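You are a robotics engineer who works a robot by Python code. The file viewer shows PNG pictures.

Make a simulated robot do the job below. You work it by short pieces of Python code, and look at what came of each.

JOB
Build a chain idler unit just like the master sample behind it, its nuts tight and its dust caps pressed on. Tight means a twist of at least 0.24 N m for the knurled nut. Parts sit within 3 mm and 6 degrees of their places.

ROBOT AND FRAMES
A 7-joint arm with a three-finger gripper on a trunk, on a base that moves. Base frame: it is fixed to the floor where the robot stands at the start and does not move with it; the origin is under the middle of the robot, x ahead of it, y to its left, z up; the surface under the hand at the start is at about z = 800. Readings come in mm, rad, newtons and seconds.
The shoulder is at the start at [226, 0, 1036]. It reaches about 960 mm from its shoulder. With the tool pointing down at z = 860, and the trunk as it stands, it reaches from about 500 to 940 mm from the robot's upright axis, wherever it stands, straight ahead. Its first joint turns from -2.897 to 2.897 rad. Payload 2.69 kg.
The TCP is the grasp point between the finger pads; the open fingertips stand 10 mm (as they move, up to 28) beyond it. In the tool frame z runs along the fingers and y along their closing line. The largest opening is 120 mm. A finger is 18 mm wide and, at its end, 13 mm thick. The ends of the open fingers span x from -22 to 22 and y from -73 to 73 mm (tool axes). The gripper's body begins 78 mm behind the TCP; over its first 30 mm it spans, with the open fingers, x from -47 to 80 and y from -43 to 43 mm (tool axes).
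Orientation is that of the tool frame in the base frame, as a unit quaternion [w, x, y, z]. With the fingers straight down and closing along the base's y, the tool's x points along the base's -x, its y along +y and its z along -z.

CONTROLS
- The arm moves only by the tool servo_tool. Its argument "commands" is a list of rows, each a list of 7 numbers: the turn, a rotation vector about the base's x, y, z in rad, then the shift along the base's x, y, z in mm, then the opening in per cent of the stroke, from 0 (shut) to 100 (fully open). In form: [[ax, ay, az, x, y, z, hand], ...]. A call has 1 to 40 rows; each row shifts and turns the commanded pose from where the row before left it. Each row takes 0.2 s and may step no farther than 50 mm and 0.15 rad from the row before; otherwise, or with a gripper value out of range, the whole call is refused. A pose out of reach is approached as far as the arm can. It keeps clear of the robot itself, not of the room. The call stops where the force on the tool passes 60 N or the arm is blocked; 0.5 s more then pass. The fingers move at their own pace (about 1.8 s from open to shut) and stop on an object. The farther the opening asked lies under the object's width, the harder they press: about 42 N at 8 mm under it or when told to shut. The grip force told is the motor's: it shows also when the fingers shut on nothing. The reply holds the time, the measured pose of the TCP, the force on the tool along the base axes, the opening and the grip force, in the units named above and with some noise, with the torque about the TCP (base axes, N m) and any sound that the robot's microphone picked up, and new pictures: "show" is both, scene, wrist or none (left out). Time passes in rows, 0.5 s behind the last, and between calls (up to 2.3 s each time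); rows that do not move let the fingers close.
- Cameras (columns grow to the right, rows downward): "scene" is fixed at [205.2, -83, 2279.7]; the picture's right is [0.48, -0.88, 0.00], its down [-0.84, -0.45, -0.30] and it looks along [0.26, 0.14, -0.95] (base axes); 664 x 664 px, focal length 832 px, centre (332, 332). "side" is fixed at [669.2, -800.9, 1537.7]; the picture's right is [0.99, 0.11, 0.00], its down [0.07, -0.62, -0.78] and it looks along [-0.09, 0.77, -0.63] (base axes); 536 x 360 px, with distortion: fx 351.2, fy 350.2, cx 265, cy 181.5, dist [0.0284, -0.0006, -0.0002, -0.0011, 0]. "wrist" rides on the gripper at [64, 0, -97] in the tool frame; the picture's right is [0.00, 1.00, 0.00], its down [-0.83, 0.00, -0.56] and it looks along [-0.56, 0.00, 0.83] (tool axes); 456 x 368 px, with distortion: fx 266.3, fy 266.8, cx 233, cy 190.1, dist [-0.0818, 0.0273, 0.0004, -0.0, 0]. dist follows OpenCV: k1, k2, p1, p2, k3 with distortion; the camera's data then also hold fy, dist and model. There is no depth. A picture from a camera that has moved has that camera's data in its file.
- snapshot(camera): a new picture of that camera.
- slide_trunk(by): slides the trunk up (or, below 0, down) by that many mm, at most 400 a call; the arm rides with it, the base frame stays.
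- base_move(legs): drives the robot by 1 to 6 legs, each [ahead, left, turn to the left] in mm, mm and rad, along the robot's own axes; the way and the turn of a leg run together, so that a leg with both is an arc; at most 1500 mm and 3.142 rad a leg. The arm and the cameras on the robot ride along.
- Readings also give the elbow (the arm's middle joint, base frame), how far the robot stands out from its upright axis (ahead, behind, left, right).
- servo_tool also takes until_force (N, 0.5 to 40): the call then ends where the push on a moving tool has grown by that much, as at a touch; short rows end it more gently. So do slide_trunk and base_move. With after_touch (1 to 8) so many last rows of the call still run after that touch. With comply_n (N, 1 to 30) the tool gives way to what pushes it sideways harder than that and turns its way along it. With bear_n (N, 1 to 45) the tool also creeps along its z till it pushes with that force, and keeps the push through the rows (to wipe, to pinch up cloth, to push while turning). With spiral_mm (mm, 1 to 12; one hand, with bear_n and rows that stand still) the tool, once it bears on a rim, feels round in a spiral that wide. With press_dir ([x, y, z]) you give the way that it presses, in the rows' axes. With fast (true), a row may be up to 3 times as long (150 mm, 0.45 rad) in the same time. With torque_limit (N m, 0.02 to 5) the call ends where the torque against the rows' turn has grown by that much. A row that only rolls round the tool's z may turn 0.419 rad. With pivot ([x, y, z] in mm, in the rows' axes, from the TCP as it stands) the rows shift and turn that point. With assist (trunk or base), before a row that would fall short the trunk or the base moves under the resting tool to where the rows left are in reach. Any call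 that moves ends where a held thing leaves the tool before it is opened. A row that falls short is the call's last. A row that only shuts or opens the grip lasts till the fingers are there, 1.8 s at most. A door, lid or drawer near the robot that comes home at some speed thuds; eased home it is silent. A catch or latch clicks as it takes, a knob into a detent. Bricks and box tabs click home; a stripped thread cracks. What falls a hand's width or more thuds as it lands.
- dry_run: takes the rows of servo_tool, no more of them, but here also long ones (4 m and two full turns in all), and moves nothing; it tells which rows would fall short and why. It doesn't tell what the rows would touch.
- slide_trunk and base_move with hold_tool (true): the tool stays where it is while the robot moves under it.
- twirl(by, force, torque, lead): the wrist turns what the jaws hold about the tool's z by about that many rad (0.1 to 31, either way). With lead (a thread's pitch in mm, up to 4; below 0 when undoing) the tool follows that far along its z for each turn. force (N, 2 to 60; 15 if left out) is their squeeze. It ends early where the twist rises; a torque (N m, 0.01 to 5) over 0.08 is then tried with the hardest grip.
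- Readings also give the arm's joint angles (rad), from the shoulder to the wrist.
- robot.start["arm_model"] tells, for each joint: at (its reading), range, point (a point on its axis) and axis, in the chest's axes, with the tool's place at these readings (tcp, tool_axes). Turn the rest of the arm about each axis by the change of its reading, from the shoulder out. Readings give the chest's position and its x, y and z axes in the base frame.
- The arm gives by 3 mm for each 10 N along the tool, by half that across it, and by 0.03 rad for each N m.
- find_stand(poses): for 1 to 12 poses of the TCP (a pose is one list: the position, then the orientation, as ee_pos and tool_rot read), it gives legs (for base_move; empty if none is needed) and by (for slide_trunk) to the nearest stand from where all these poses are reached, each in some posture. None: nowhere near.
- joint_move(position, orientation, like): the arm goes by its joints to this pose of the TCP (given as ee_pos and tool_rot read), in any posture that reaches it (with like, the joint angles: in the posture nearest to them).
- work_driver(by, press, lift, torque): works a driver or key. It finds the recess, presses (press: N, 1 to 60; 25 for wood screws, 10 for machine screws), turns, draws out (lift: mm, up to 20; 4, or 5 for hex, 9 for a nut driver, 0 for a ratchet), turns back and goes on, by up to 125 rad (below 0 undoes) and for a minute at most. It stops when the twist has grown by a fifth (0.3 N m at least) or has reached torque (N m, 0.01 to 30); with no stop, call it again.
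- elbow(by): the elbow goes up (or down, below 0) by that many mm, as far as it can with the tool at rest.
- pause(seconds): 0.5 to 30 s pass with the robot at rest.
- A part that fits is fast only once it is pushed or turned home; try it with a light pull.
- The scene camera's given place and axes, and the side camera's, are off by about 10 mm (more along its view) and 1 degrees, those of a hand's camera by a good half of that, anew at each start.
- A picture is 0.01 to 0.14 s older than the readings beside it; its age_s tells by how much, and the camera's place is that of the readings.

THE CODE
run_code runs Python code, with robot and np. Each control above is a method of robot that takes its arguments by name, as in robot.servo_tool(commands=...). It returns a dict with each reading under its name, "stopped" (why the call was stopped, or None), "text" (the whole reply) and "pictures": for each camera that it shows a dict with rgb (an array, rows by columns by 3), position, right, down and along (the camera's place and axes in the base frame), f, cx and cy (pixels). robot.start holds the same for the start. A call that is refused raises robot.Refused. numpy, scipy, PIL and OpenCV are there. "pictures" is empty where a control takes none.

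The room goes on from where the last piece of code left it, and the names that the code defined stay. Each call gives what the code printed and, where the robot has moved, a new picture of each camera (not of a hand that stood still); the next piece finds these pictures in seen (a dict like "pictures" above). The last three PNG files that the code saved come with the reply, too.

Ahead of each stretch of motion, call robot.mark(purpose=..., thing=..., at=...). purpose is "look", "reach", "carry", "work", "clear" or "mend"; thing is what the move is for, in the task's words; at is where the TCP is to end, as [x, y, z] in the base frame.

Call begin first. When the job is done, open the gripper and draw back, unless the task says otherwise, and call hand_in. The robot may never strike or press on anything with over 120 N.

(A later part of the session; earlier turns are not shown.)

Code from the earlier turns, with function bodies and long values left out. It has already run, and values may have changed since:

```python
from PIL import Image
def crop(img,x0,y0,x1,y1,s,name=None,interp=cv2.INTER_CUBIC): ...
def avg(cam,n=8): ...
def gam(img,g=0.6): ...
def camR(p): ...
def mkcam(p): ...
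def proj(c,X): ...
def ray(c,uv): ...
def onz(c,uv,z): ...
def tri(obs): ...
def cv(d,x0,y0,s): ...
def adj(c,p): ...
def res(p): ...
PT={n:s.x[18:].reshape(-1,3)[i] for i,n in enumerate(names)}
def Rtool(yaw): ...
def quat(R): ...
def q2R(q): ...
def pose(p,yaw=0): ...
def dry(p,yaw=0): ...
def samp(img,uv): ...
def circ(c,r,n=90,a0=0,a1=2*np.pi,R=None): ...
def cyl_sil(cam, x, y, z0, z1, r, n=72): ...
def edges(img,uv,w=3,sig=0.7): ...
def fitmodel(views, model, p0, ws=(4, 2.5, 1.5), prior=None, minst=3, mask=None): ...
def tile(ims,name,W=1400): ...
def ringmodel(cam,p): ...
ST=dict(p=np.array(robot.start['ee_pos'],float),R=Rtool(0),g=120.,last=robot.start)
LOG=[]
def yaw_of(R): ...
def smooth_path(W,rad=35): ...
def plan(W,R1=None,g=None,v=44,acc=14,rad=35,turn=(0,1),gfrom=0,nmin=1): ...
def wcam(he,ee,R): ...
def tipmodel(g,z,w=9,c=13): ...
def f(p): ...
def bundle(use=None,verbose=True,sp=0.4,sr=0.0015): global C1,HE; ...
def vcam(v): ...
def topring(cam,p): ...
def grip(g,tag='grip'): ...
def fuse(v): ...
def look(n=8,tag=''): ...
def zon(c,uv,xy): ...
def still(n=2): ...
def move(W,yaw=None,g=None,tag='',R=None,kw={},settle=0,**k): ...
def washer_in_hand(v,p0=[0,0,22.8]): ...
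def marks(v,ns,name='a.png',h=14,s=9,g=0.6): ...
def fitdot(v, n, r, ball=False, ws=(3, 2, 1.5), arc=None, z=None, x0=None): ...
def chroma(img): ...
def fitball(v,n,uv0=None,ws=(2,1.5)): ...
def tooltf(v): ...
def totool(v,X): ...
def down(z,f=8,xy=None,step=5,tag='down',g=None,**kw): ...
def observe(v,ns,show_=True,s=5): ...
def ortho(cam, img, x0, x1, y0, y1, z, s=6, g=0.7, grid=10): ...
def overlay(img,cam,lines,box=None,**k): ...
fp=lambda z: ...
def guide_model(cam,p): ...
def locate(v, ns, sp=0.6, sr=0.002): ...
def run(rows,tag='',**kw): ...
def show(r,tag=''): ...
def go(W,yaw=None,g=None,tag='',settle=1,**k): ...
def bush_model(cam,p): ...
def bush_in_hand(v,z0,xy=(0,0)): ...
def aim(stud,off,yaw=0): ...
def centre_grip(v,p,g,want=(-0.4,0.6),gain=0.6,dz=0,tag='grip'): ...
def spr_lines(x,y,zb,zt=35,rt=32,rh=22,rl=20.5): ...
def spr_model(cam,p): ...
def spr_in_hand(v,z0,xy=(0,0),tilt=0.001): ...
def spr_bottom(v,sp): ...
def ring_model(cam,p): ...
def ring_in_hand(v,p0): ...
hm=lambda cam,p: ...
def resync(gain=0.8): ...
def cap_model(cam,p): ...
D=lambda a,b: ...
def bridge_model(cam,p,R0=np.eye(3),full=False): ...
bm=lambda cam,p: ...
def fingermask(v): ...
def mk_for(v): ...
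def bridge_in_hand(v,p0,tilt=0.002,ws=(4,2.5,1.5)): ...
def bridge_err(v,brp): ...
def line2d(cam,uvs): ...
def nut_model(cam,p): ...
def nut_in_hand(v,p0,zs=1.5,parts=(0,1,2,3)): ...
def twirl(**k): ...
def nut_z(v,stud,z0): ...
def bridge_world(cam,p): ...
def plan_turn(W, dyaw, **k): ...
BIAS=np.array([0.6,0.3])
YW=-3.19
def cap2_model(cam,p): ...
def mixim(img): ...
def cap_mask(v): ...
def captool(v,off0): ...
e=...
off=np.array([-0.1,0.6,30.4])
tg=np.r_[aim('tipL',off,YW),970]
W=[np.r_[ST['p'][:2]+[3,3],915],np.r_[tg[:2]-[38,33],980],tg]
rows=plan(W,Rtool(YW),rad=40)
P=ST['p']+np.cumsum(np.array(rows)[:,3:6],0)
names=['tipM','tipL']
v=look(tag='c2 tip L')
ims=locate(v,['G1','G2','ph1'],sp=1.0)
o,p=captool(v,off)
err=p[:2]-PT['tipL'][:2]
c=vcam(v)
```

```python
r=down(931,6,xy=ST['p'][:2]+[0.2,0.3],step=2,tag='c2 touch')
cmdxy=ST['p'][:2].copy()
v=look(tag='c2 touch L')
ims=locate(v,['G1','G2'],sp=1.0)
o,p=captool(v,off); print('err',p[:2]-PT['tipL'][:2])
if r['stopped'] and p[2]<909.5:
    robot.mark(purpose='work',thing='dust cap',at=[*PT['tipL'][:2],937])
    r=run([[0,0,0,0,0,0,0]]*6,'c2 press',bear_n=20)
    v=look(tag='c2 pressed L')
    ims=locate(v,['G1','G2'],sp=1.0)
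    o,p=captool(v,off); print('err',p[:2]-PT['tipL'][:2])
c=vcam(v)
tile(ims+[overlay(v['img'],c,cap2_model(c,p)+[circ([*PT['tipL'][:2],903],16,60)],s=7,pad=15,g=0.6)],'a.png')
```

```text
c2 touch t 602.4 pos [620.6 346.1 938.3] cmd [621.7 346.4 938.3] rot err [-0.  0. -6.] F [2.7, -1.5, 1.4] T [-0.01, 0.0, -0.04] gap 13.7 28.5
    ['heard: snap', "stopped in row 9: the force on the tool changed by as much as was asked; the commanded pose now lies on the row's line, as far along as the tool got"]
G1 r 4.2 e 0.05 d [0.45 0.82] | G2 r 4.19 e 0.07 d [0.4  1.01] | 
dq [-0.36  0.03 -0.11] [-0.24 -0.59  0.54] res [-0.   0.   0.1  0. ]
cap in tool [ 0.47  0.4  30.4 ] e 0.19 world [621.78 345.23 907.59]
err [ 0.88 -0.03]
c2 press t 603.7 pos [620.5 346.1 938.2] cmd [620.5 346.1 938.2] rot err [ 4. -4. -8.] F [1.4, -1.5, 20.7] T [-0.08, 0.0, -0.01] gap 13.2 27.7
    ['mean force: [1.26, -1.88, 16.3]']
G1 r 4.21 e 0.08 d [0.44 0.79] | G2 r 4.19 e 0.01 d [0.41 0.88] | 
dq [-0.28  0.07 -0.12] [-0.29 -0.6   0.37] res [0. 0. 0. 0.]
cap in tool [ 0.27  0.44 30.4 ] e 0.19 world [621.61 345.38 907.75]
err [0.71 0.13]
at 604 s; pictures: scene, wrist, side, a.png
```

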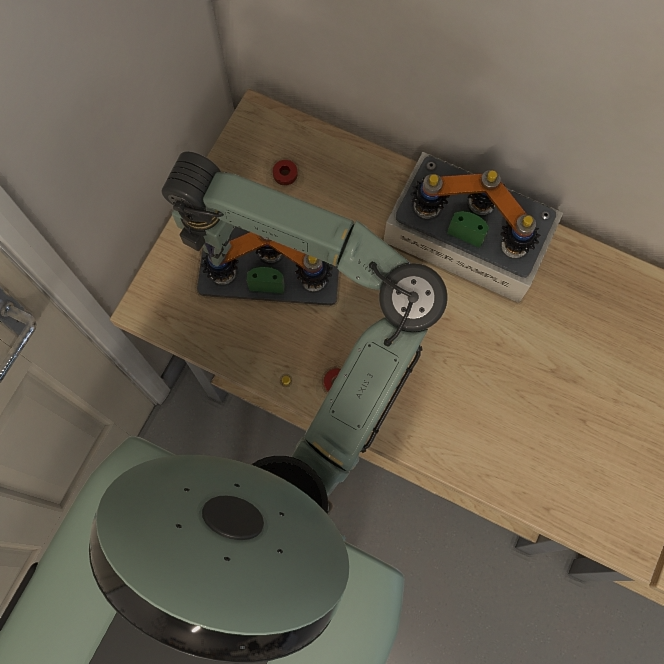

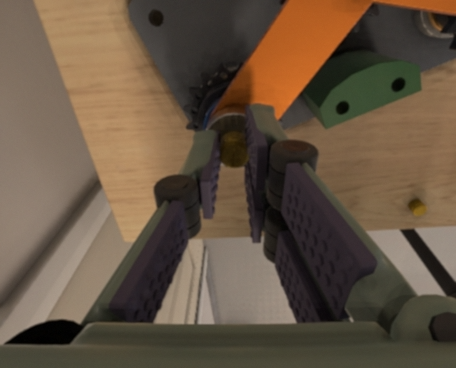

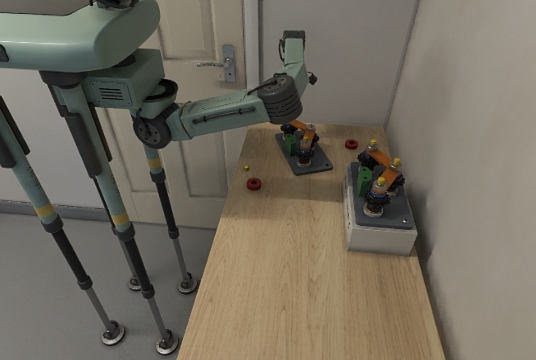

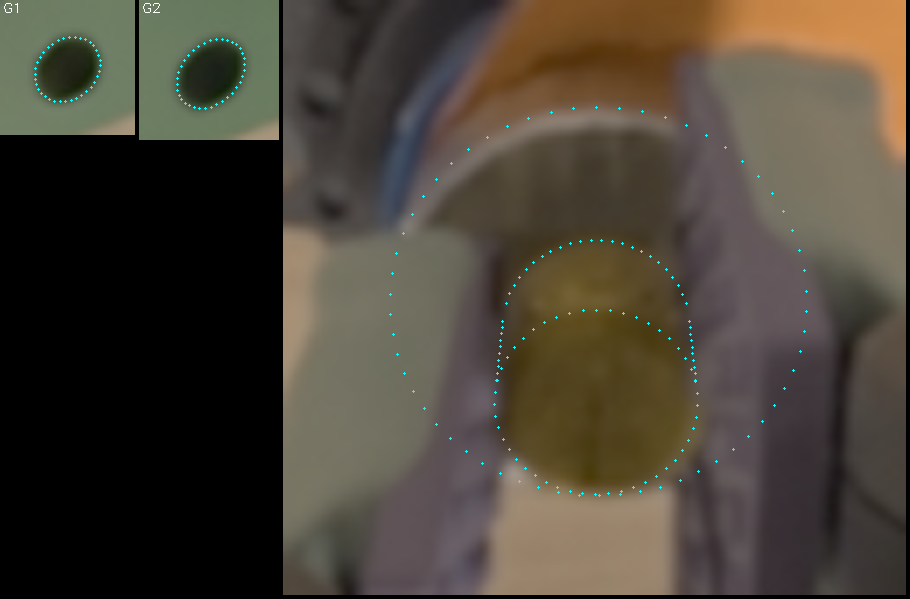

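```python
robot.mark(purpose='work',thing='dust cap',at=[*PT['tipL'][:2],939])
r=run([[0,0,0,0,0,5.5,0],[0,0,0,0,0,4.7,0]]+[[0,0,0,0,0,0,0]]*3,'c2 pull')
v=look(tag='c2 pull L')
ims=locate(v,['G1','G2'],sp=1.0)
o,p=captool(v,off); print('err',p[:2]-PT['tipL'][:2])
print(r['text'])
```

```text
c2 pull t 604.8 pos [620.7 346.1 938.2] cmd [620.5 346.1 948.4] rot err [ 0.  6. -8.] F [-1.1, 0.1, -3.8] T [0.01, 0.0, 0.02] gap 13.2 28.5
    ['mean force: [-0.12, -0.25, -2.89]']
G1 r 4.22 e 0.09 d [-0.13  0.25] | G2 r 4.19 e 0.08 d [-0.24  0.33] | 
dq [-0.12 -0.07  0.18] [ 0.23 -0.17  0.21] res [-0.   0.1  0.  -0.1]
cap in tool [ 0.23  0.33 30.4 ] e 0.25 world [621.69 345.4  907.56]
err [0.8  0.14]
time: 604.8
ee_pos: [620.7, 346.1, 938.2]
tool_rot: [0.0, 1.0, -0.028, -0.003]
force: [-1.1, 0.1, -3.8]
mean force: [-0.12, -0.25, -2.89]
ft_torque: [0.01, 0.0, 0.02]
finger_gap: 13.2
finger_force: 28.5
joint angles: [0.216, 1.885, -1.454, 1.827, -1.234, 1.599, 1.688]
elbow: [610.3, -16.8, 1152.3]
joints allow a turn about the tool's z of: [1.396, -4.712]
trunk travel left (down, up): [-614.0, -1.0]
robot x, y, heading: [45.4, 23.1, -0.004]
stands out: [664.0, 306.0, 365.0, 306.0]
chest position: [169.3, 24.3, 1037.0]
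chest axes: [[1.0, -0.0018, -0.0002], [0.0018, 1.0, -0.0001], [0.0002, 0.0001, 1.0]]
at 605 s; pictures: scene, wrist, side
```

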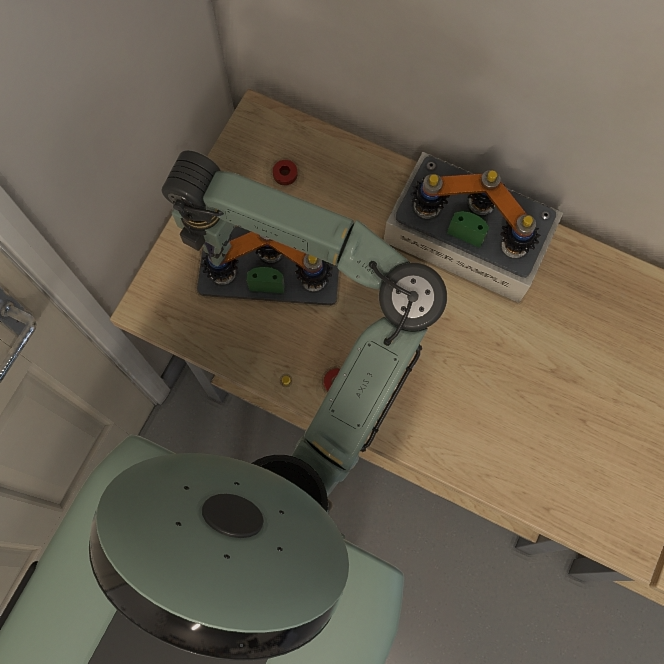

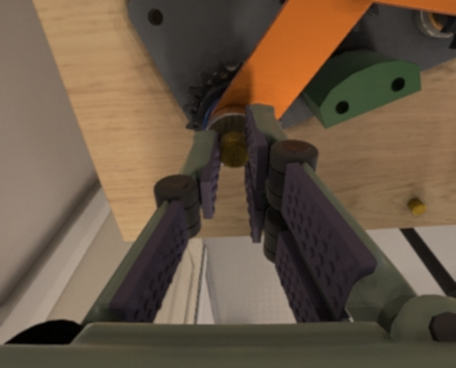

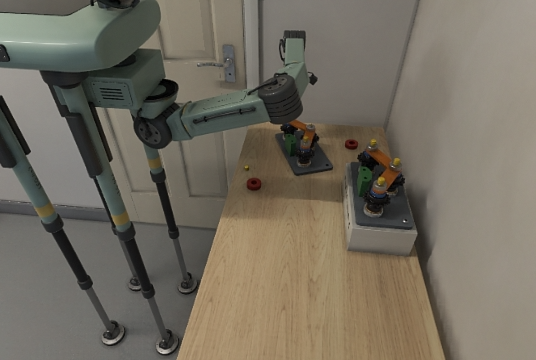

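```python
ST['p']=np.array([621.7,346.2,939.6])
robot.mark(purpose='clear',thing='dust cap',at=[*PT['tipL'][:2],965])
r=run([[0,0,0,0,0,-0.8,32/1.2]],'c2 release')
tg=np.r_[PT['cap2'][:2]+BIAS,962]
robot.mark(purpose='reach',thing='dust cap',at=[*PT['cap2'][:2],831])
rows=plan([np.r_[ST['p'][:2],978],tg],Rtool(YW),32,rad=30)
P=ST['p']+np.cumsum(np.array(rows)[:,3:6],0); print(P.round(0))
t=robot.dry_run(commands=rows)['text']; print(t); assert 'every row' in t
r=run(rows,'cap2 over'); print(r['elbow'],r['joint angles'])
assert not r['stopped'] and r['elbow'][2]>1060
r=robot.slide_trunk(by=-100); ST['p'][2]-=100; ST['last']=r; print(r['text'])
v=look(tag='cap2 hover'); c=vcam(v)
p,e,E=fitmodel([(c,chroma(v['img']))],cap_model,[*PT['cap2'][:2],812.5,7.3,12.3,0],prior=[5,5,0.05,0.3,0.3,1],ws=(6,4,2.5,1.5))
p,e,E=fitmodel([(c,v['img'])],cap2_model,[*p[:2],800.2,7.4,13.2,5.95],prior=[5,5,0.05,0.1,0.3,0.1],ws=(2.5,1.5,1.2),minst=1.5)
print(p.round(2),round(e,2),'bottom in tool',totool(v,p[:3]).round(2),v['ee'],ST['p'])
tile([overlay(v['img'],c,cap2_model(c,p),s=8,pad=25,g=0.6)],'a.png')
```

```text
c2 release t 606.2 pos [620.  346.4 938.3] cmd [621.7 346.2 938.8] rot err [ 0.  6. -8.] F [0.1, -0.6, -0.9] T [0.01, -0.01, 0.0] gap 32.3 0.0
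[[622. 346. 948.]
 [618. 340. 970.]
 [598. 311. 975.]
 [575. 275. 972.]
 [551. 239. 969.]
 [528. 204. 967.]
 [508. 173. 964.]
 [495. 154. 963.]
 [490. 146. 962.]]
every row is in reach
cap2 over t 608.4 pos [488.9 147.  962.2] cmd [489.7 145.9 962. ] rot err [ 2.  4. -6.] F [0.3, 0.0, 0.1] T [-0.01, -0.01, -0.03] gap 32.3 0.0
[524.9, -209.2, 1146.7] [0.836, 1.831, -1.052, 2.489, -1.0, 1.655, 1.799]
time: 610.2
ee_pos: [488.9, 146.5, 862.0]
tool_rot: [0.0, 1.0, -0.028, -0.003]
force: [-0.3, 0.0, -0.6]
ft_torque: [-0.02, -0.03, -0.01]
finger_gap: 32.3
finger_force: 0.1
joint angles: [0.831, 1.824, -1.054, 2.489, -1.004, 1.662, 1.803]
elbow: [520.9, -207.8, 1046.3]
trunk travel left (down, up): [-514.0, 99.0]
robot x, y, heading: [45.4, 23.0, -0.004]
stands out: [556.0, 306.0, 306.0, 306.0]
chest position: [169.4, 24.9, 937.5]
chest axes: [[1.0, -0.0019, 0.0001], [0.0019, 1.0, 0.0], [-0.0001, 0.0, 1.0]]
[490.4  146.28 800.2    7.06  12.95   7.41] 0.17 bottom in tool [ 0.56  0.89 61.69] [490.12 147.22 861.89] [489.7 145.9 862. ]
at 610 s; pictures: scene, wrist, side, a.png
```

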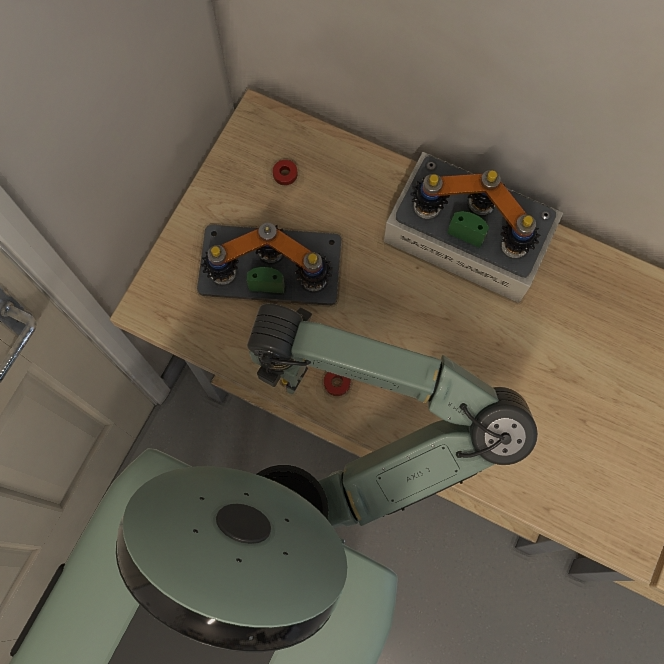

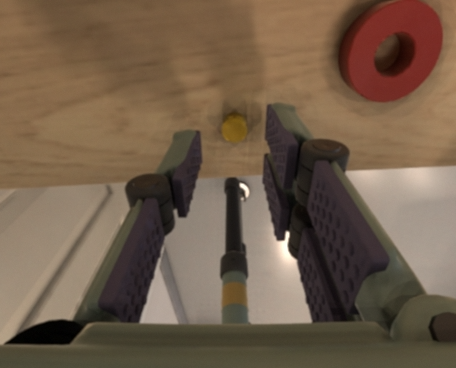

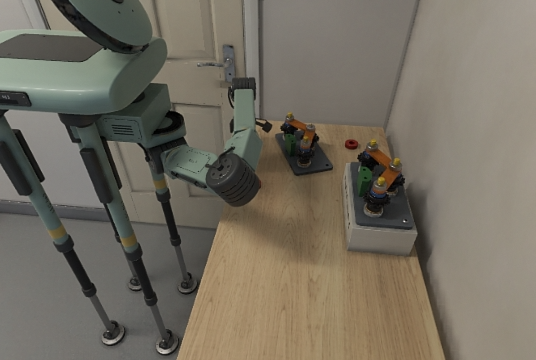

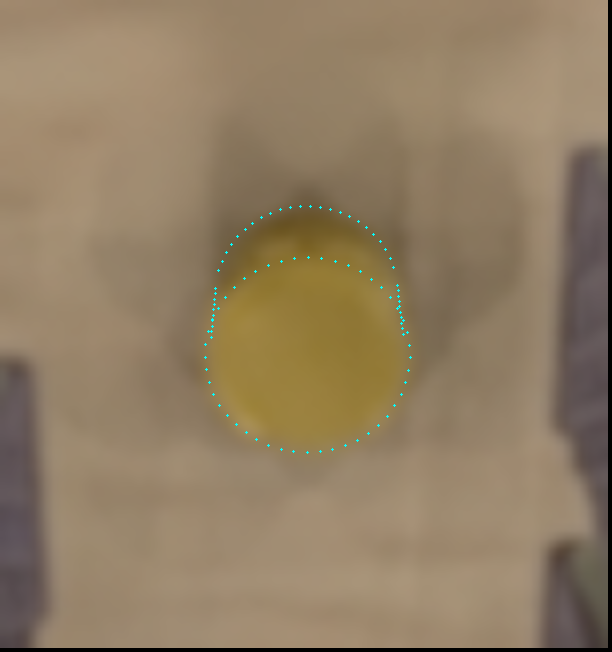

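```python
robot.mark(purpose='reach',thing='dust cap',at=[489.6,146,831])
rows=[[0,0,0,0.4,0,-9,32/1.2],[0,0,0,0,0,-11,32/1.2],[0,0,0,0,0,-7.5,28/1.2],[0,0,0,0,0,-3.3,24/1.2]]
t=robot.dry_run(commands=rows)['text']; print(t); assert 'every row' in t
r=run(rows,'cap2 at')
v=look(tag='cap2 at'); c=vcam(v)
p,e,E=fitmodel([(c,chroma(v['img']))],cap_model,[*v['ee'][:2],812.5,7.3,12.3,0],prior=[5,5,0.05,0.3,0.3,1],ws=(6,4,2.5,1.5))
o=totool(v,np.r_[p[:2],800.2]); print(p.round(2),o.round(2))
if abs(o[0]+0.4)<1.6 and abs(o[1]-0.5)<2:
    r=grip(6,'cap2 grip')
    v=look(tag='cap2 gripped'); c=vcam(v)
    p,e,E=fitmodel([(c,v['img'])],cap2_model,[*v['ee'][:2],800.2,7.4,13.2,5.95],prior=[5,5,0.05,0.05,0.3,0.1],ws=(4,2.5,1.5),minst=1.5)
    off=totool(v,p[:3]); print(p.round(2),round(e,2),'bottom in tool',off.round(2))
    tile([overlay(v['img'],c,cap2_model(c,p),s=12,pad=10,g=0.6),crop(gam(v['img'],0.6),170,90,310,250,5)],'a.png')
```

```text
every row is in reach
cap2 at t 611.5 pos [491.  146.5 830.4] cmd [490.1 145.9 831.2] rot err [-0.  0. -2.] F [-0.3, 0.5, 0.0] T [-0.03, 0.01, -0.01] gap 24.5 0.0
[491.18 146.34 812.5    7.21  12.35   0.  ] [-0.39  0.64 29.6 ]
cap2 grip t 613.0 pos [491.  146.4 830.5] cmd [490.1 145.9 831.2] rot err [-0.  0. -2.] F [-1.1, 0.6, 0.4] T [0.03, -0.01, 0.04] gap 13.5 35.5
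    ['mean force: [-0.09, -0.13, -0.12]']
[491.47 146.35 800.2    7.13  13.39   5.92] 0.11 bottom in tool [-0.11  0.58 29.7 ]
at 613 s; pictures: scene, wrist, side, a.png
```

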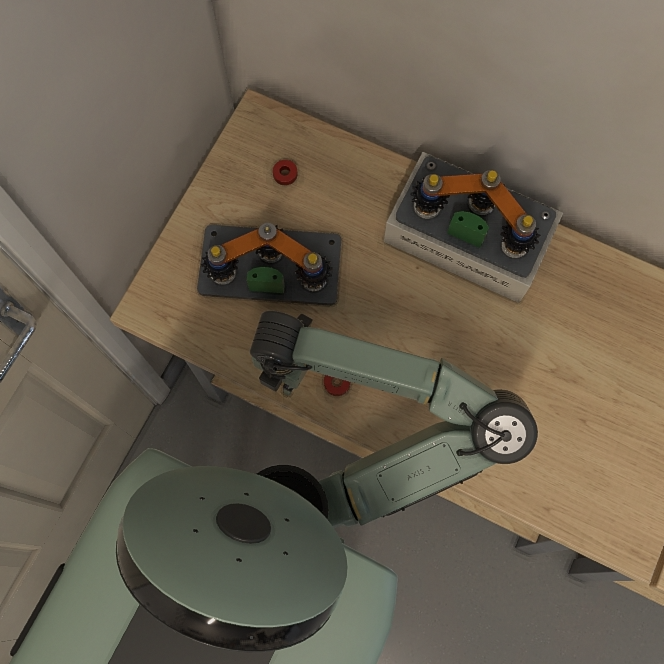

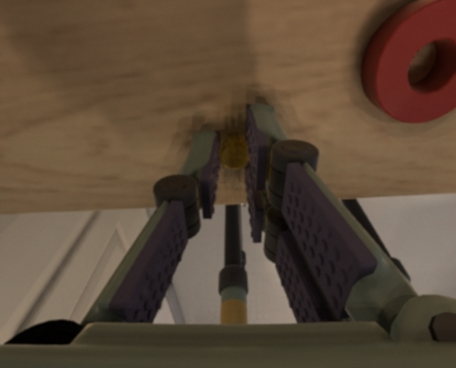

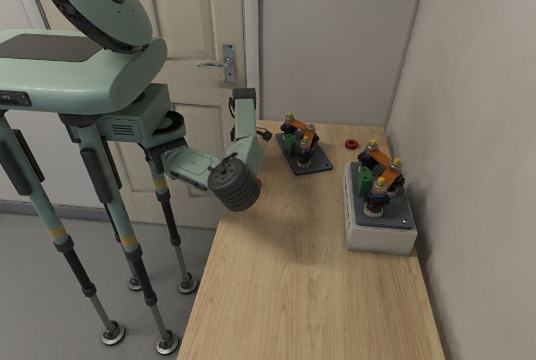

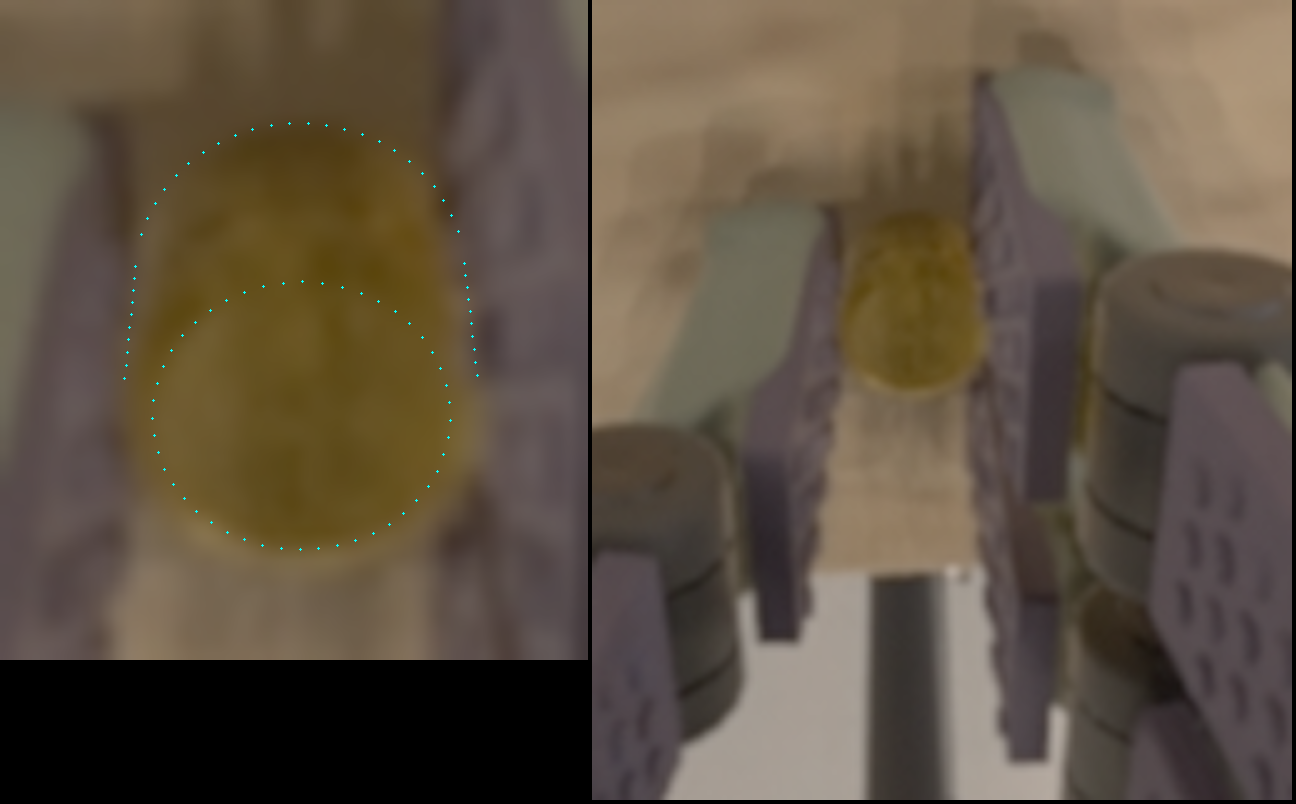

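```python
off=np.array([-0.25,0.55,30.0])
tg=np.r_[aim('tipM',off,YW),970]
robot.mark(purpose='carry',thing='dust cap',at=[*PT['tipM'][:2],938])
W=[np.r_[ST['p'][:2]+[6,4],900],np.r_[605,222,975],tg]
rows=plan(W,Rtool(YW),rad=45); P=ST['p']+np.cumsum(np.array(rows)[:,3:6],0); print(P.round(0))
r=go(W,YW,tag='c3 over M',settle=2,rad=45); print(r['elbow'])
v=look(tag='c3 over M'); c=vcam(v)
tile([overlay(v['img'],c,[circ(PT['tipM'],3,16)]+[circ(PT[n],2,12) for n in ['G1','G2','ph1','ph2','red2']],box=(0,0,456,368),s=3,g=0.7)],'a.png')
```

```text
[[491. 146. 840.]
 [493. 148. 861.]
 [502. 154. 893.]
 [526. 169. 920.]
 [554. 188. 940.]
 [583. 207. 959.]
 [614. 228. 971.]
 [647. 250. 973.]
 [675. 269. 971.]
 [692. 281. 970.]
 [700. 286. 970.]]
c3 over M t 615.7 pos [699.9 287.9 969.6] cmd [699.6 285.5 970. ] rot err [ 2. -0. -4.] F [0.2, 0.0, -0.2] T [0.01, -0.01, 0.0] gap 13.5 35.0
    ['mean force: [0.05, 0.23, 0.44]']
[589.1, -37.6, 1095.8]
at 616 s; pictures: scene, wrist, side, a.png
```

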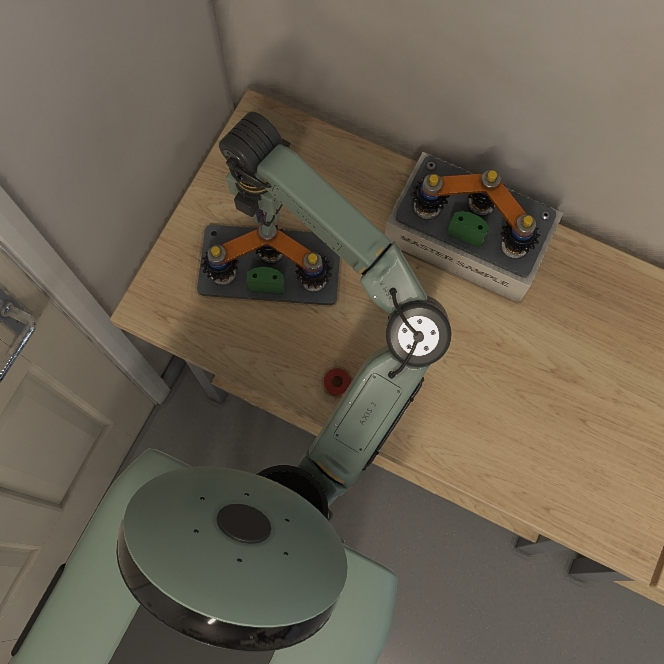

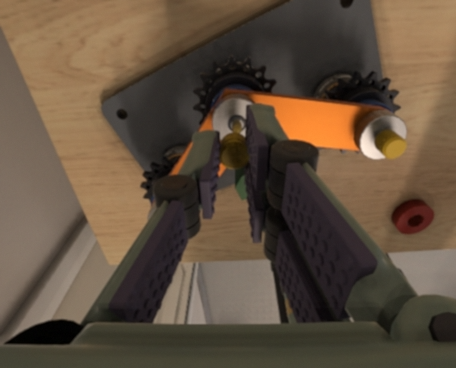

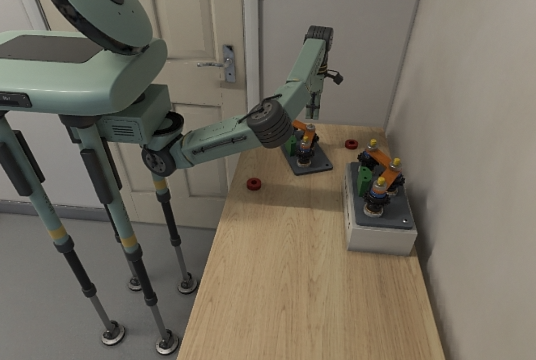

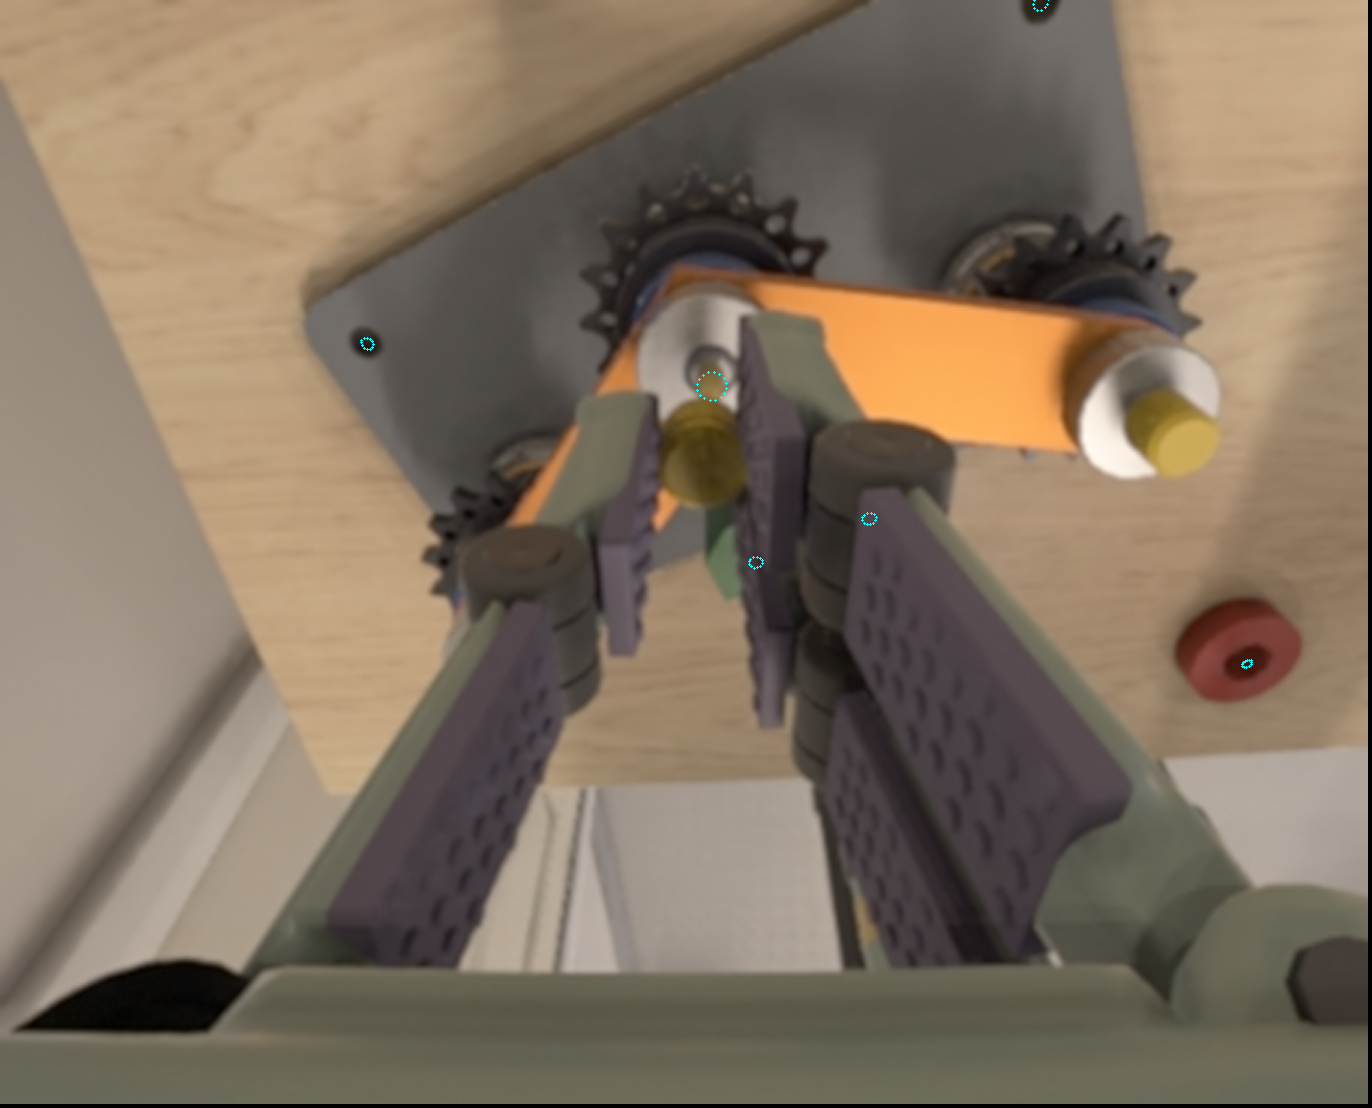

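```python
ims=locate(v,['ph1','tipM','red2'],sp=1.0)
o,p=captool(v,off); err=p[:2]-PT['tipM'][:2]; print('err',err, 'tool',tooltf(v)[0])
r=down(949.8,4,xy=ST['p'][:2]-0.55*np.clip(err,-3,3),step=5,tag='c3 near')
v=look(tag='c3 tip M')
ims=locate(v,['ph1','red2'],sp=1.0)
o,p=captool(v,off); err=p[:2]-PT['tipM'][:2]; print('err',err)
c=vcam(v)
tile(ims+[overlay(v['img'],c,cap2_model(c,p)+[circ([*PT['tipM'][:2],903],16,60)],s=7,pad=15,g=0.6)],'a.png')
```

```text
ph1 r 5.1 e 0.01 d [0.42 0.36] | tipM r 2.73 e 0.13 d [0.01 0.31] | red2 r 9.8 e 0.1 d [0.49 0.2 ] | 
dq [ 0.01  1.13 -0.18] [-0.13 -0.28 -0.22] res [ 0.   0.2  0.  -0.2 -0.1  0.1]
cap in tool [-1.55  1.11 30.  ] e 0.18 world [698.52 286.01 939.53]
err [-0.19  1.31] tool [700.17 287.   969.53]
c3 near t 617.1 pos [699.7 287.1 949.6] cmd [699.7 284.8 949.8] rot err [-0.  0. -2.] F [0.1, 0.6, -0.6] T [-0.01, -0.03, 0.01] gap 13.5 34.8
ph1 r 5.1 e 0.08 d [0.57 0.86] | red2 r 9.84 e 0.11 d [0.78 1.36] | 
dq [-0.6   0.37  0.38] [-0.41 -0.79  0.17] res [0. 0. 0. 0.]
cap in tool [-1.2  1.1 30. ] e 0.17 world [698.5  285.68 919.18]
err [-0.21  0.98]
at 617 s; pictures: scene, wrist, side, a.png
```

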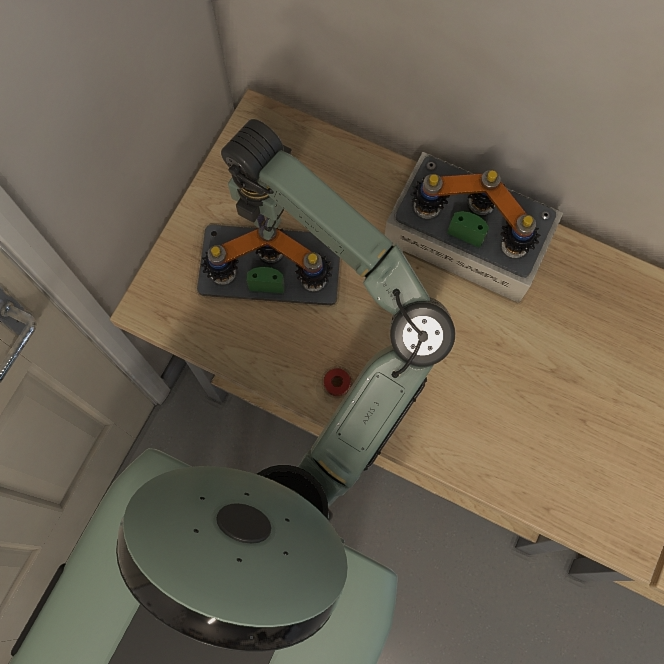

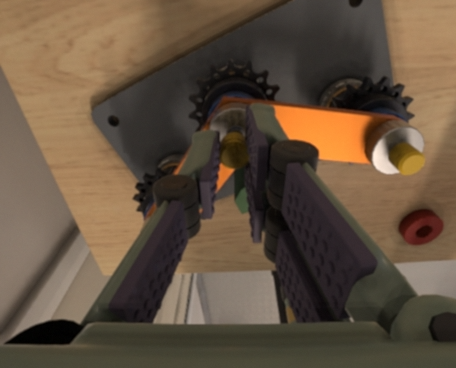

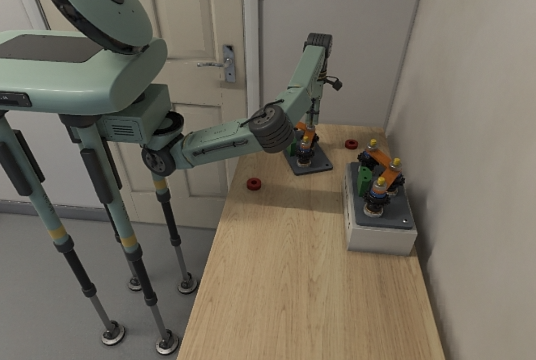

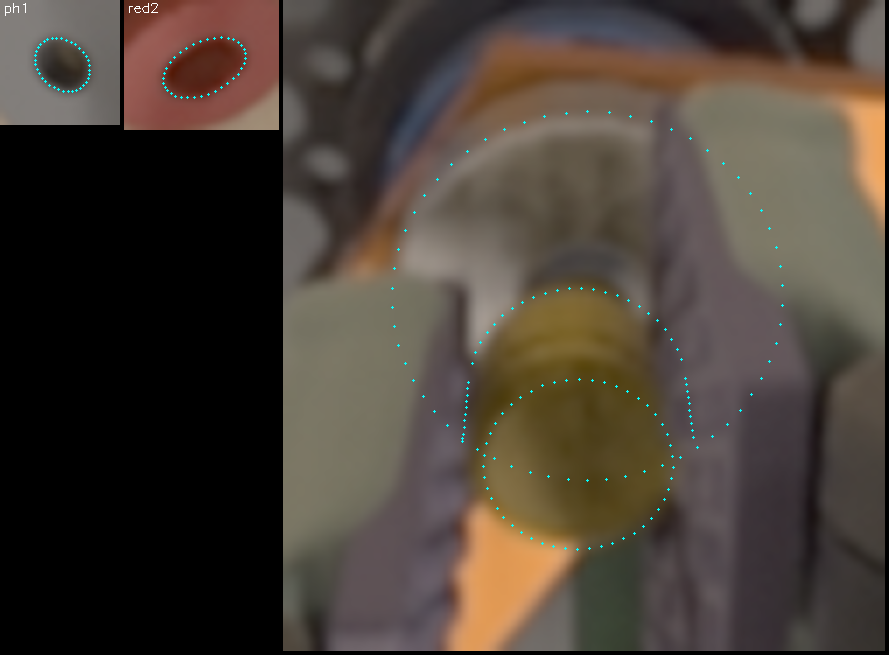

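```python
r=down(931,6,xy=ST['p'][:2]+[-0.1,-1.15],step=2,tag='c3 touch')
cmdxy=ST['p'][:2].copy()
v=look(tag='c3 touch M')
ims=locate(v,['ph1','red2'],sp=1.0)
o,p=captool(v,off); print('err',p[:2]-PT['tipM'][:2])
if r['stopped'] and p[2]<909.5:
    robot.mark(purpose='work',thing='dust cap',at=[*PT['tipM'][:2],937])
    r=run([[0,0,0,0,0,0,5]]*6,'c3 press',bear_n=20)
    v=look(tag='c3 pressed M')
    ims=locate(v,['ph1','red2'],sp=1.0)
    o,p=captool(v,off); print('err',p[:2]-PT['tipM'][:2])
c=vcam(v)
tile(ims+[overlay(v['img'],c,cap2_model(c,p)+[circ([*PT['tipM'][:2],903],16,60)],s=7,pad=15,g=0.6)],'a.png')
```

```text
c3 touch t 619.5 pos [699.  285.6 938.2] cmd [699.6 283.7 938.2] rot err [ 6.  2. -6.] F [0.7, 1.2, 1.2] T [0.06, -0.03, -0.01] gap 13.5 35.7
    ['heard: snap', "stopped in row 9: the force on the tool changed by as much as was asked; the commanded pose now lies on the row's line, as far along as the tool got"]
ph1 r 5.16 e 0.09 d [0.23 0.98] | red2 r 9.86 e 0.1 d [-0.09  0.35] | 
dq [-0.25  0.04  0.17] [-0.33 -0.66 -0.4 ] res [ 0.1  0.  -0.  -0. ]
cap in tool [-0.71  0.73 30.  ] e 0.15 world [698.96 284.52 908.17]
err [ 0.25 -0.18]
c3 press t 620.8 pos [698.8 285.5 938.1] cmd [698.8 285.5 938.1] rot err [ 8. -2. -2.] F [1.9, 2.6, 19.4] T [0.06, -0.01, 0.01] gap 13.5 35.7
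    ['mean force: [1.4, 1.82, 16.0]']
ph1 r 5.1 e 0.09 d [0.01 0.91] | red2 r 9.99 e 0.1 d [0.3  0.57] | 
dq [-0.63  0.17 -0.4 ] [-0.16 -0.6  -0.22] res [ 0.1 -0.  -0.   0.1]
cap in tool [-0.71  0.8  30.  ] e 0.11 world [698.72 285.   907.67]
err [0.01 0.3 ]
at 621 s; pictures: scene, wrist, side, a.png
```

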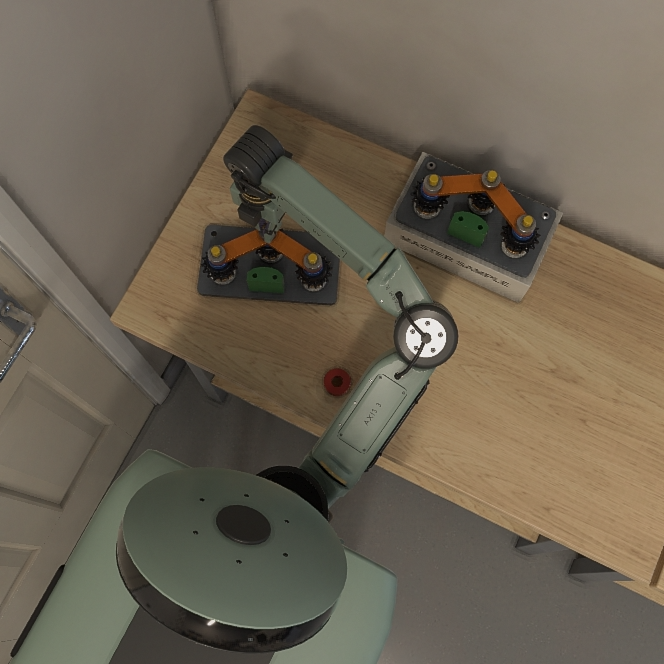

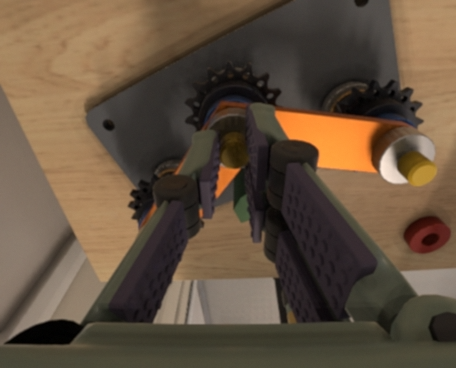

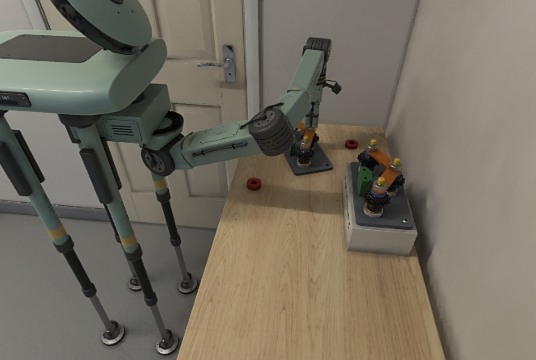

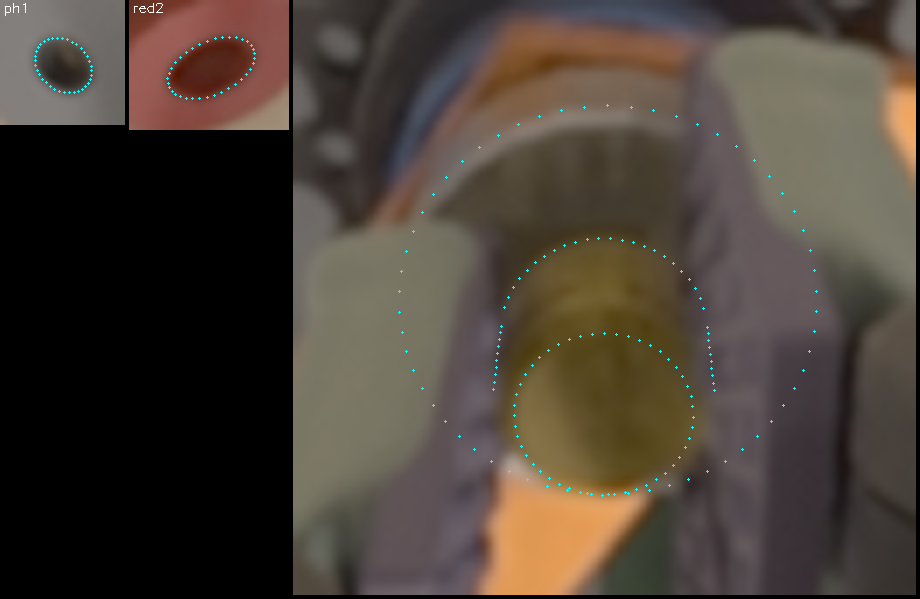

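```python
robot.mark(purpose='work',thing='dust cap',at=[*PT['tipM'][:2],939])
r=run([[0,0,0,0,0,5.5,5],[0,0,0,0,0,4.5,5]]+[[0,0,0,0,0,0,5]]*3,'c3 pull')
v=look(tag='c3 pull M')
ims=locate(v,['ph1','red2'],sp=1.0)
o,p=captool(v,off); print('err',p[:2]-PT['tipM'][:2])
for t_,r_ in LOG:
    if 'twirl' in t_ or 'heard' in r_['text']:
        print(t_,[l for l in r_['text'].split('\n') if l.startswith(('heard','stopped','fingers rolled','ft_torque'))])
```

```text
c3 pull t 621.9 pos [698.9 285.6 938.1] cmd [698.8 285.5 948.1] rot err [ 6.  2. -4.] F [1.9, 3.6, -0.5] T [0.16, -0.03, 0.0] gap 13.5 34.8
    ['mean force: [1.69, 3.4, -0.39]']
ph1 r 5.1 e 0.04 d [-0.64  0.73] | red2 r 9.94 e 0.11 d [-1.31  0.39] | 
dq [-0.07 -0.41  0.84] [ 0.59 -0.55 -0.27] res [ 0.   0.   0.1 -0.1]
cap in tool [-0.66  0.7  30.  ] e 0.15 world [698.83 284.99 907.75]
err [0.12 0.3 ]
twirl ['ft_torque: [-0.01, 0.01, 0.01]', 'fingers rolled: 12.601']
twirl ['ft_torque: [0.01, 0.0, 0.02]', 'fingers rolled: 19.199', 'stopped: the twist at the wrist rose to the torque asked for']
twirl ['ft_torque: [0.0, 0.02, 0.05]', 'fingers rolled: 19.722']
twirl ['ft_torque: [0.0, 0.0, 0.01]', 'fingers rolled: 11.694', 'stopped: the twist at the wrist rose to the torque asked for']
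twirl ['ft_torque: [-0.05, 0.03, 0.02]', 'fingers rolled: 20.071']
twirl ['ft_torque: [-0.02, 0.03, -0.01]', 'fingers rolled: 11.694', 'stopped: the twist at the wrist rose to the torque asked for']
c1 press ['ft_torque: [-0.01, 0.0, 0.04]', 'heard: snap']
c2 touch ['ft_torque: [-0.01, 0.0, -0.04]', 'heard: snap', "stopped in row 9: the force on the tool changed by as much as was asked; the commanded pose now lies on the row's line, as far along as the tool got"]
c3 touch ['ft_torque: [0.06, -0.03, -0.01]', 'heard: snap', "stopped in row 9: the force on the tool changed by as much as was asked; the commanded pose now lies on the row's line, as far along as the tool got"]
at 622 s; pictures: scene, wrist, side
```

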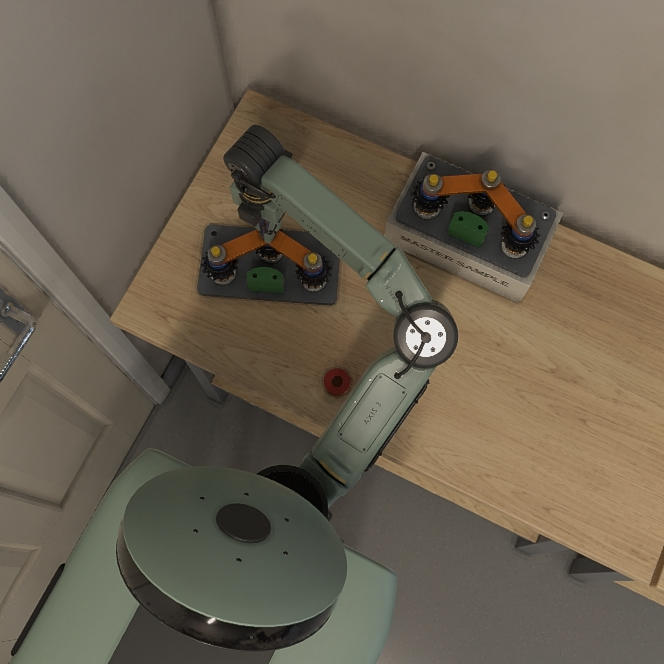

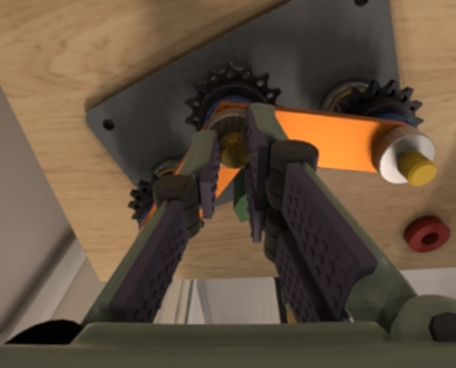

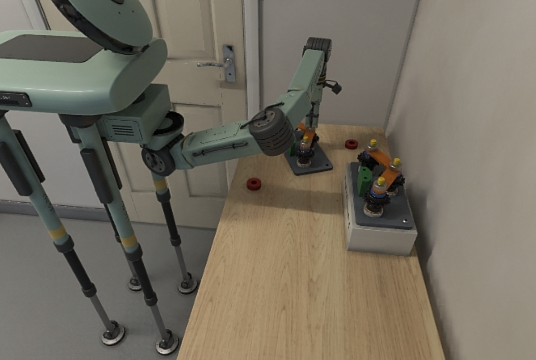

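```python
r=run([[0,0,0,0.3,0.7,1.6,5]]+[[0,0,0,0,0,0,5]]*3,'c3 pull2')
```

```text
c3 pull2 t 622.8 pos [699.  285.7 938.1] cmd [699.1 286.2 949.7] rot err [ 6.  2. -2.] F [-2.5, 2.4, -3.6] T [0.18, -0.01, 0.01] gap 13.5 35.4
    ['mean force: [-1.07, 2.84, -4.28]']
at 623 s; pictures: scene, wrist, side
```

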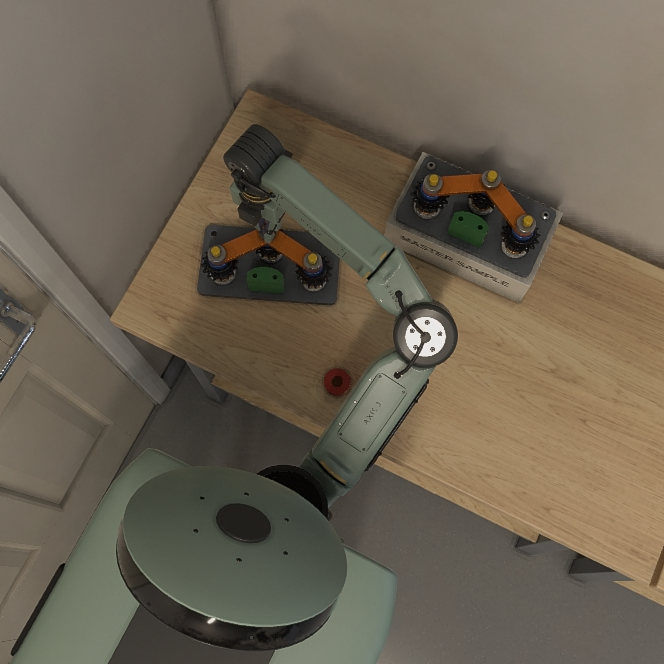

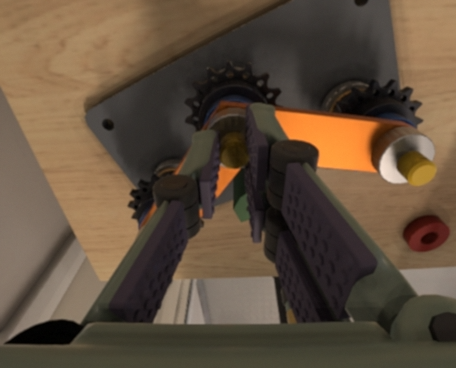

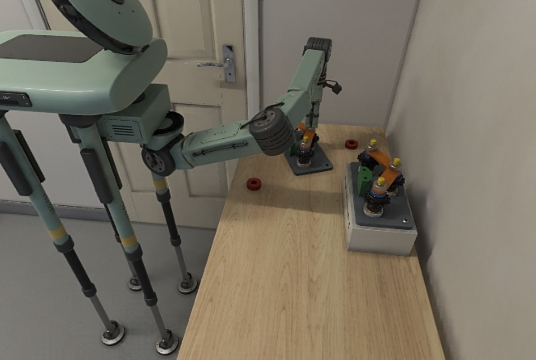

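```python
ST['p']=np.array([699.6,284.6,939.9])
tg=np.array([672,255,1075.])
robot.mark(purpose='clear',thing='dust cap',at=tg.tolist())
r=run([[0,0,0,0,0,-1.2,32/1.2]],'c3 release')
r=go([np.r_[ST['p'][:2],1000],tg],YW,g=100,tag='draw back',settle=3,rad=30,gfrom=0.2)
v=look(tag='final'); c=vcam(v)
sc=avg('scene',10); sd=avg('side',10)
Image.fromarray(crop(gam(v['img'],0.7),60,0,400,220,4)).save('w.png')
tile([crop(gam(sc['f32'],0.7),180,200,360,320,6),crop(gam(sc['f32'],0.7),385,145,565,300,6)],'sc.png',W=1100)
Image.fromarray(crop(gam(sd['f32'],0.7),260,95,430,260,7)).save('sd.png')
```

```text
c3 release t 623.6 pos [699.7 285.1 939.2] cmd [699.6 284.6 938.7] rot err [-2.  0. -2.] F [0.2, -0.4, -0.2] T [0.03, 0.01, -0.03] gap 31.8 0.2
draw back t 625.7 pos [ 669.6  257.2 1076. ] cmd [ 672.  255. 1075.] rot err [-0.  0. -2.] F [-0.3, 0.4, 0.2] T [0.04, -0.03, 0.03] gap 99.9 0.0
    ['mean force: [0.12, -0.09, 0.17]']
at 626 s; pictures: scene, wrist, side, w.png, sc.png, sd.png
```

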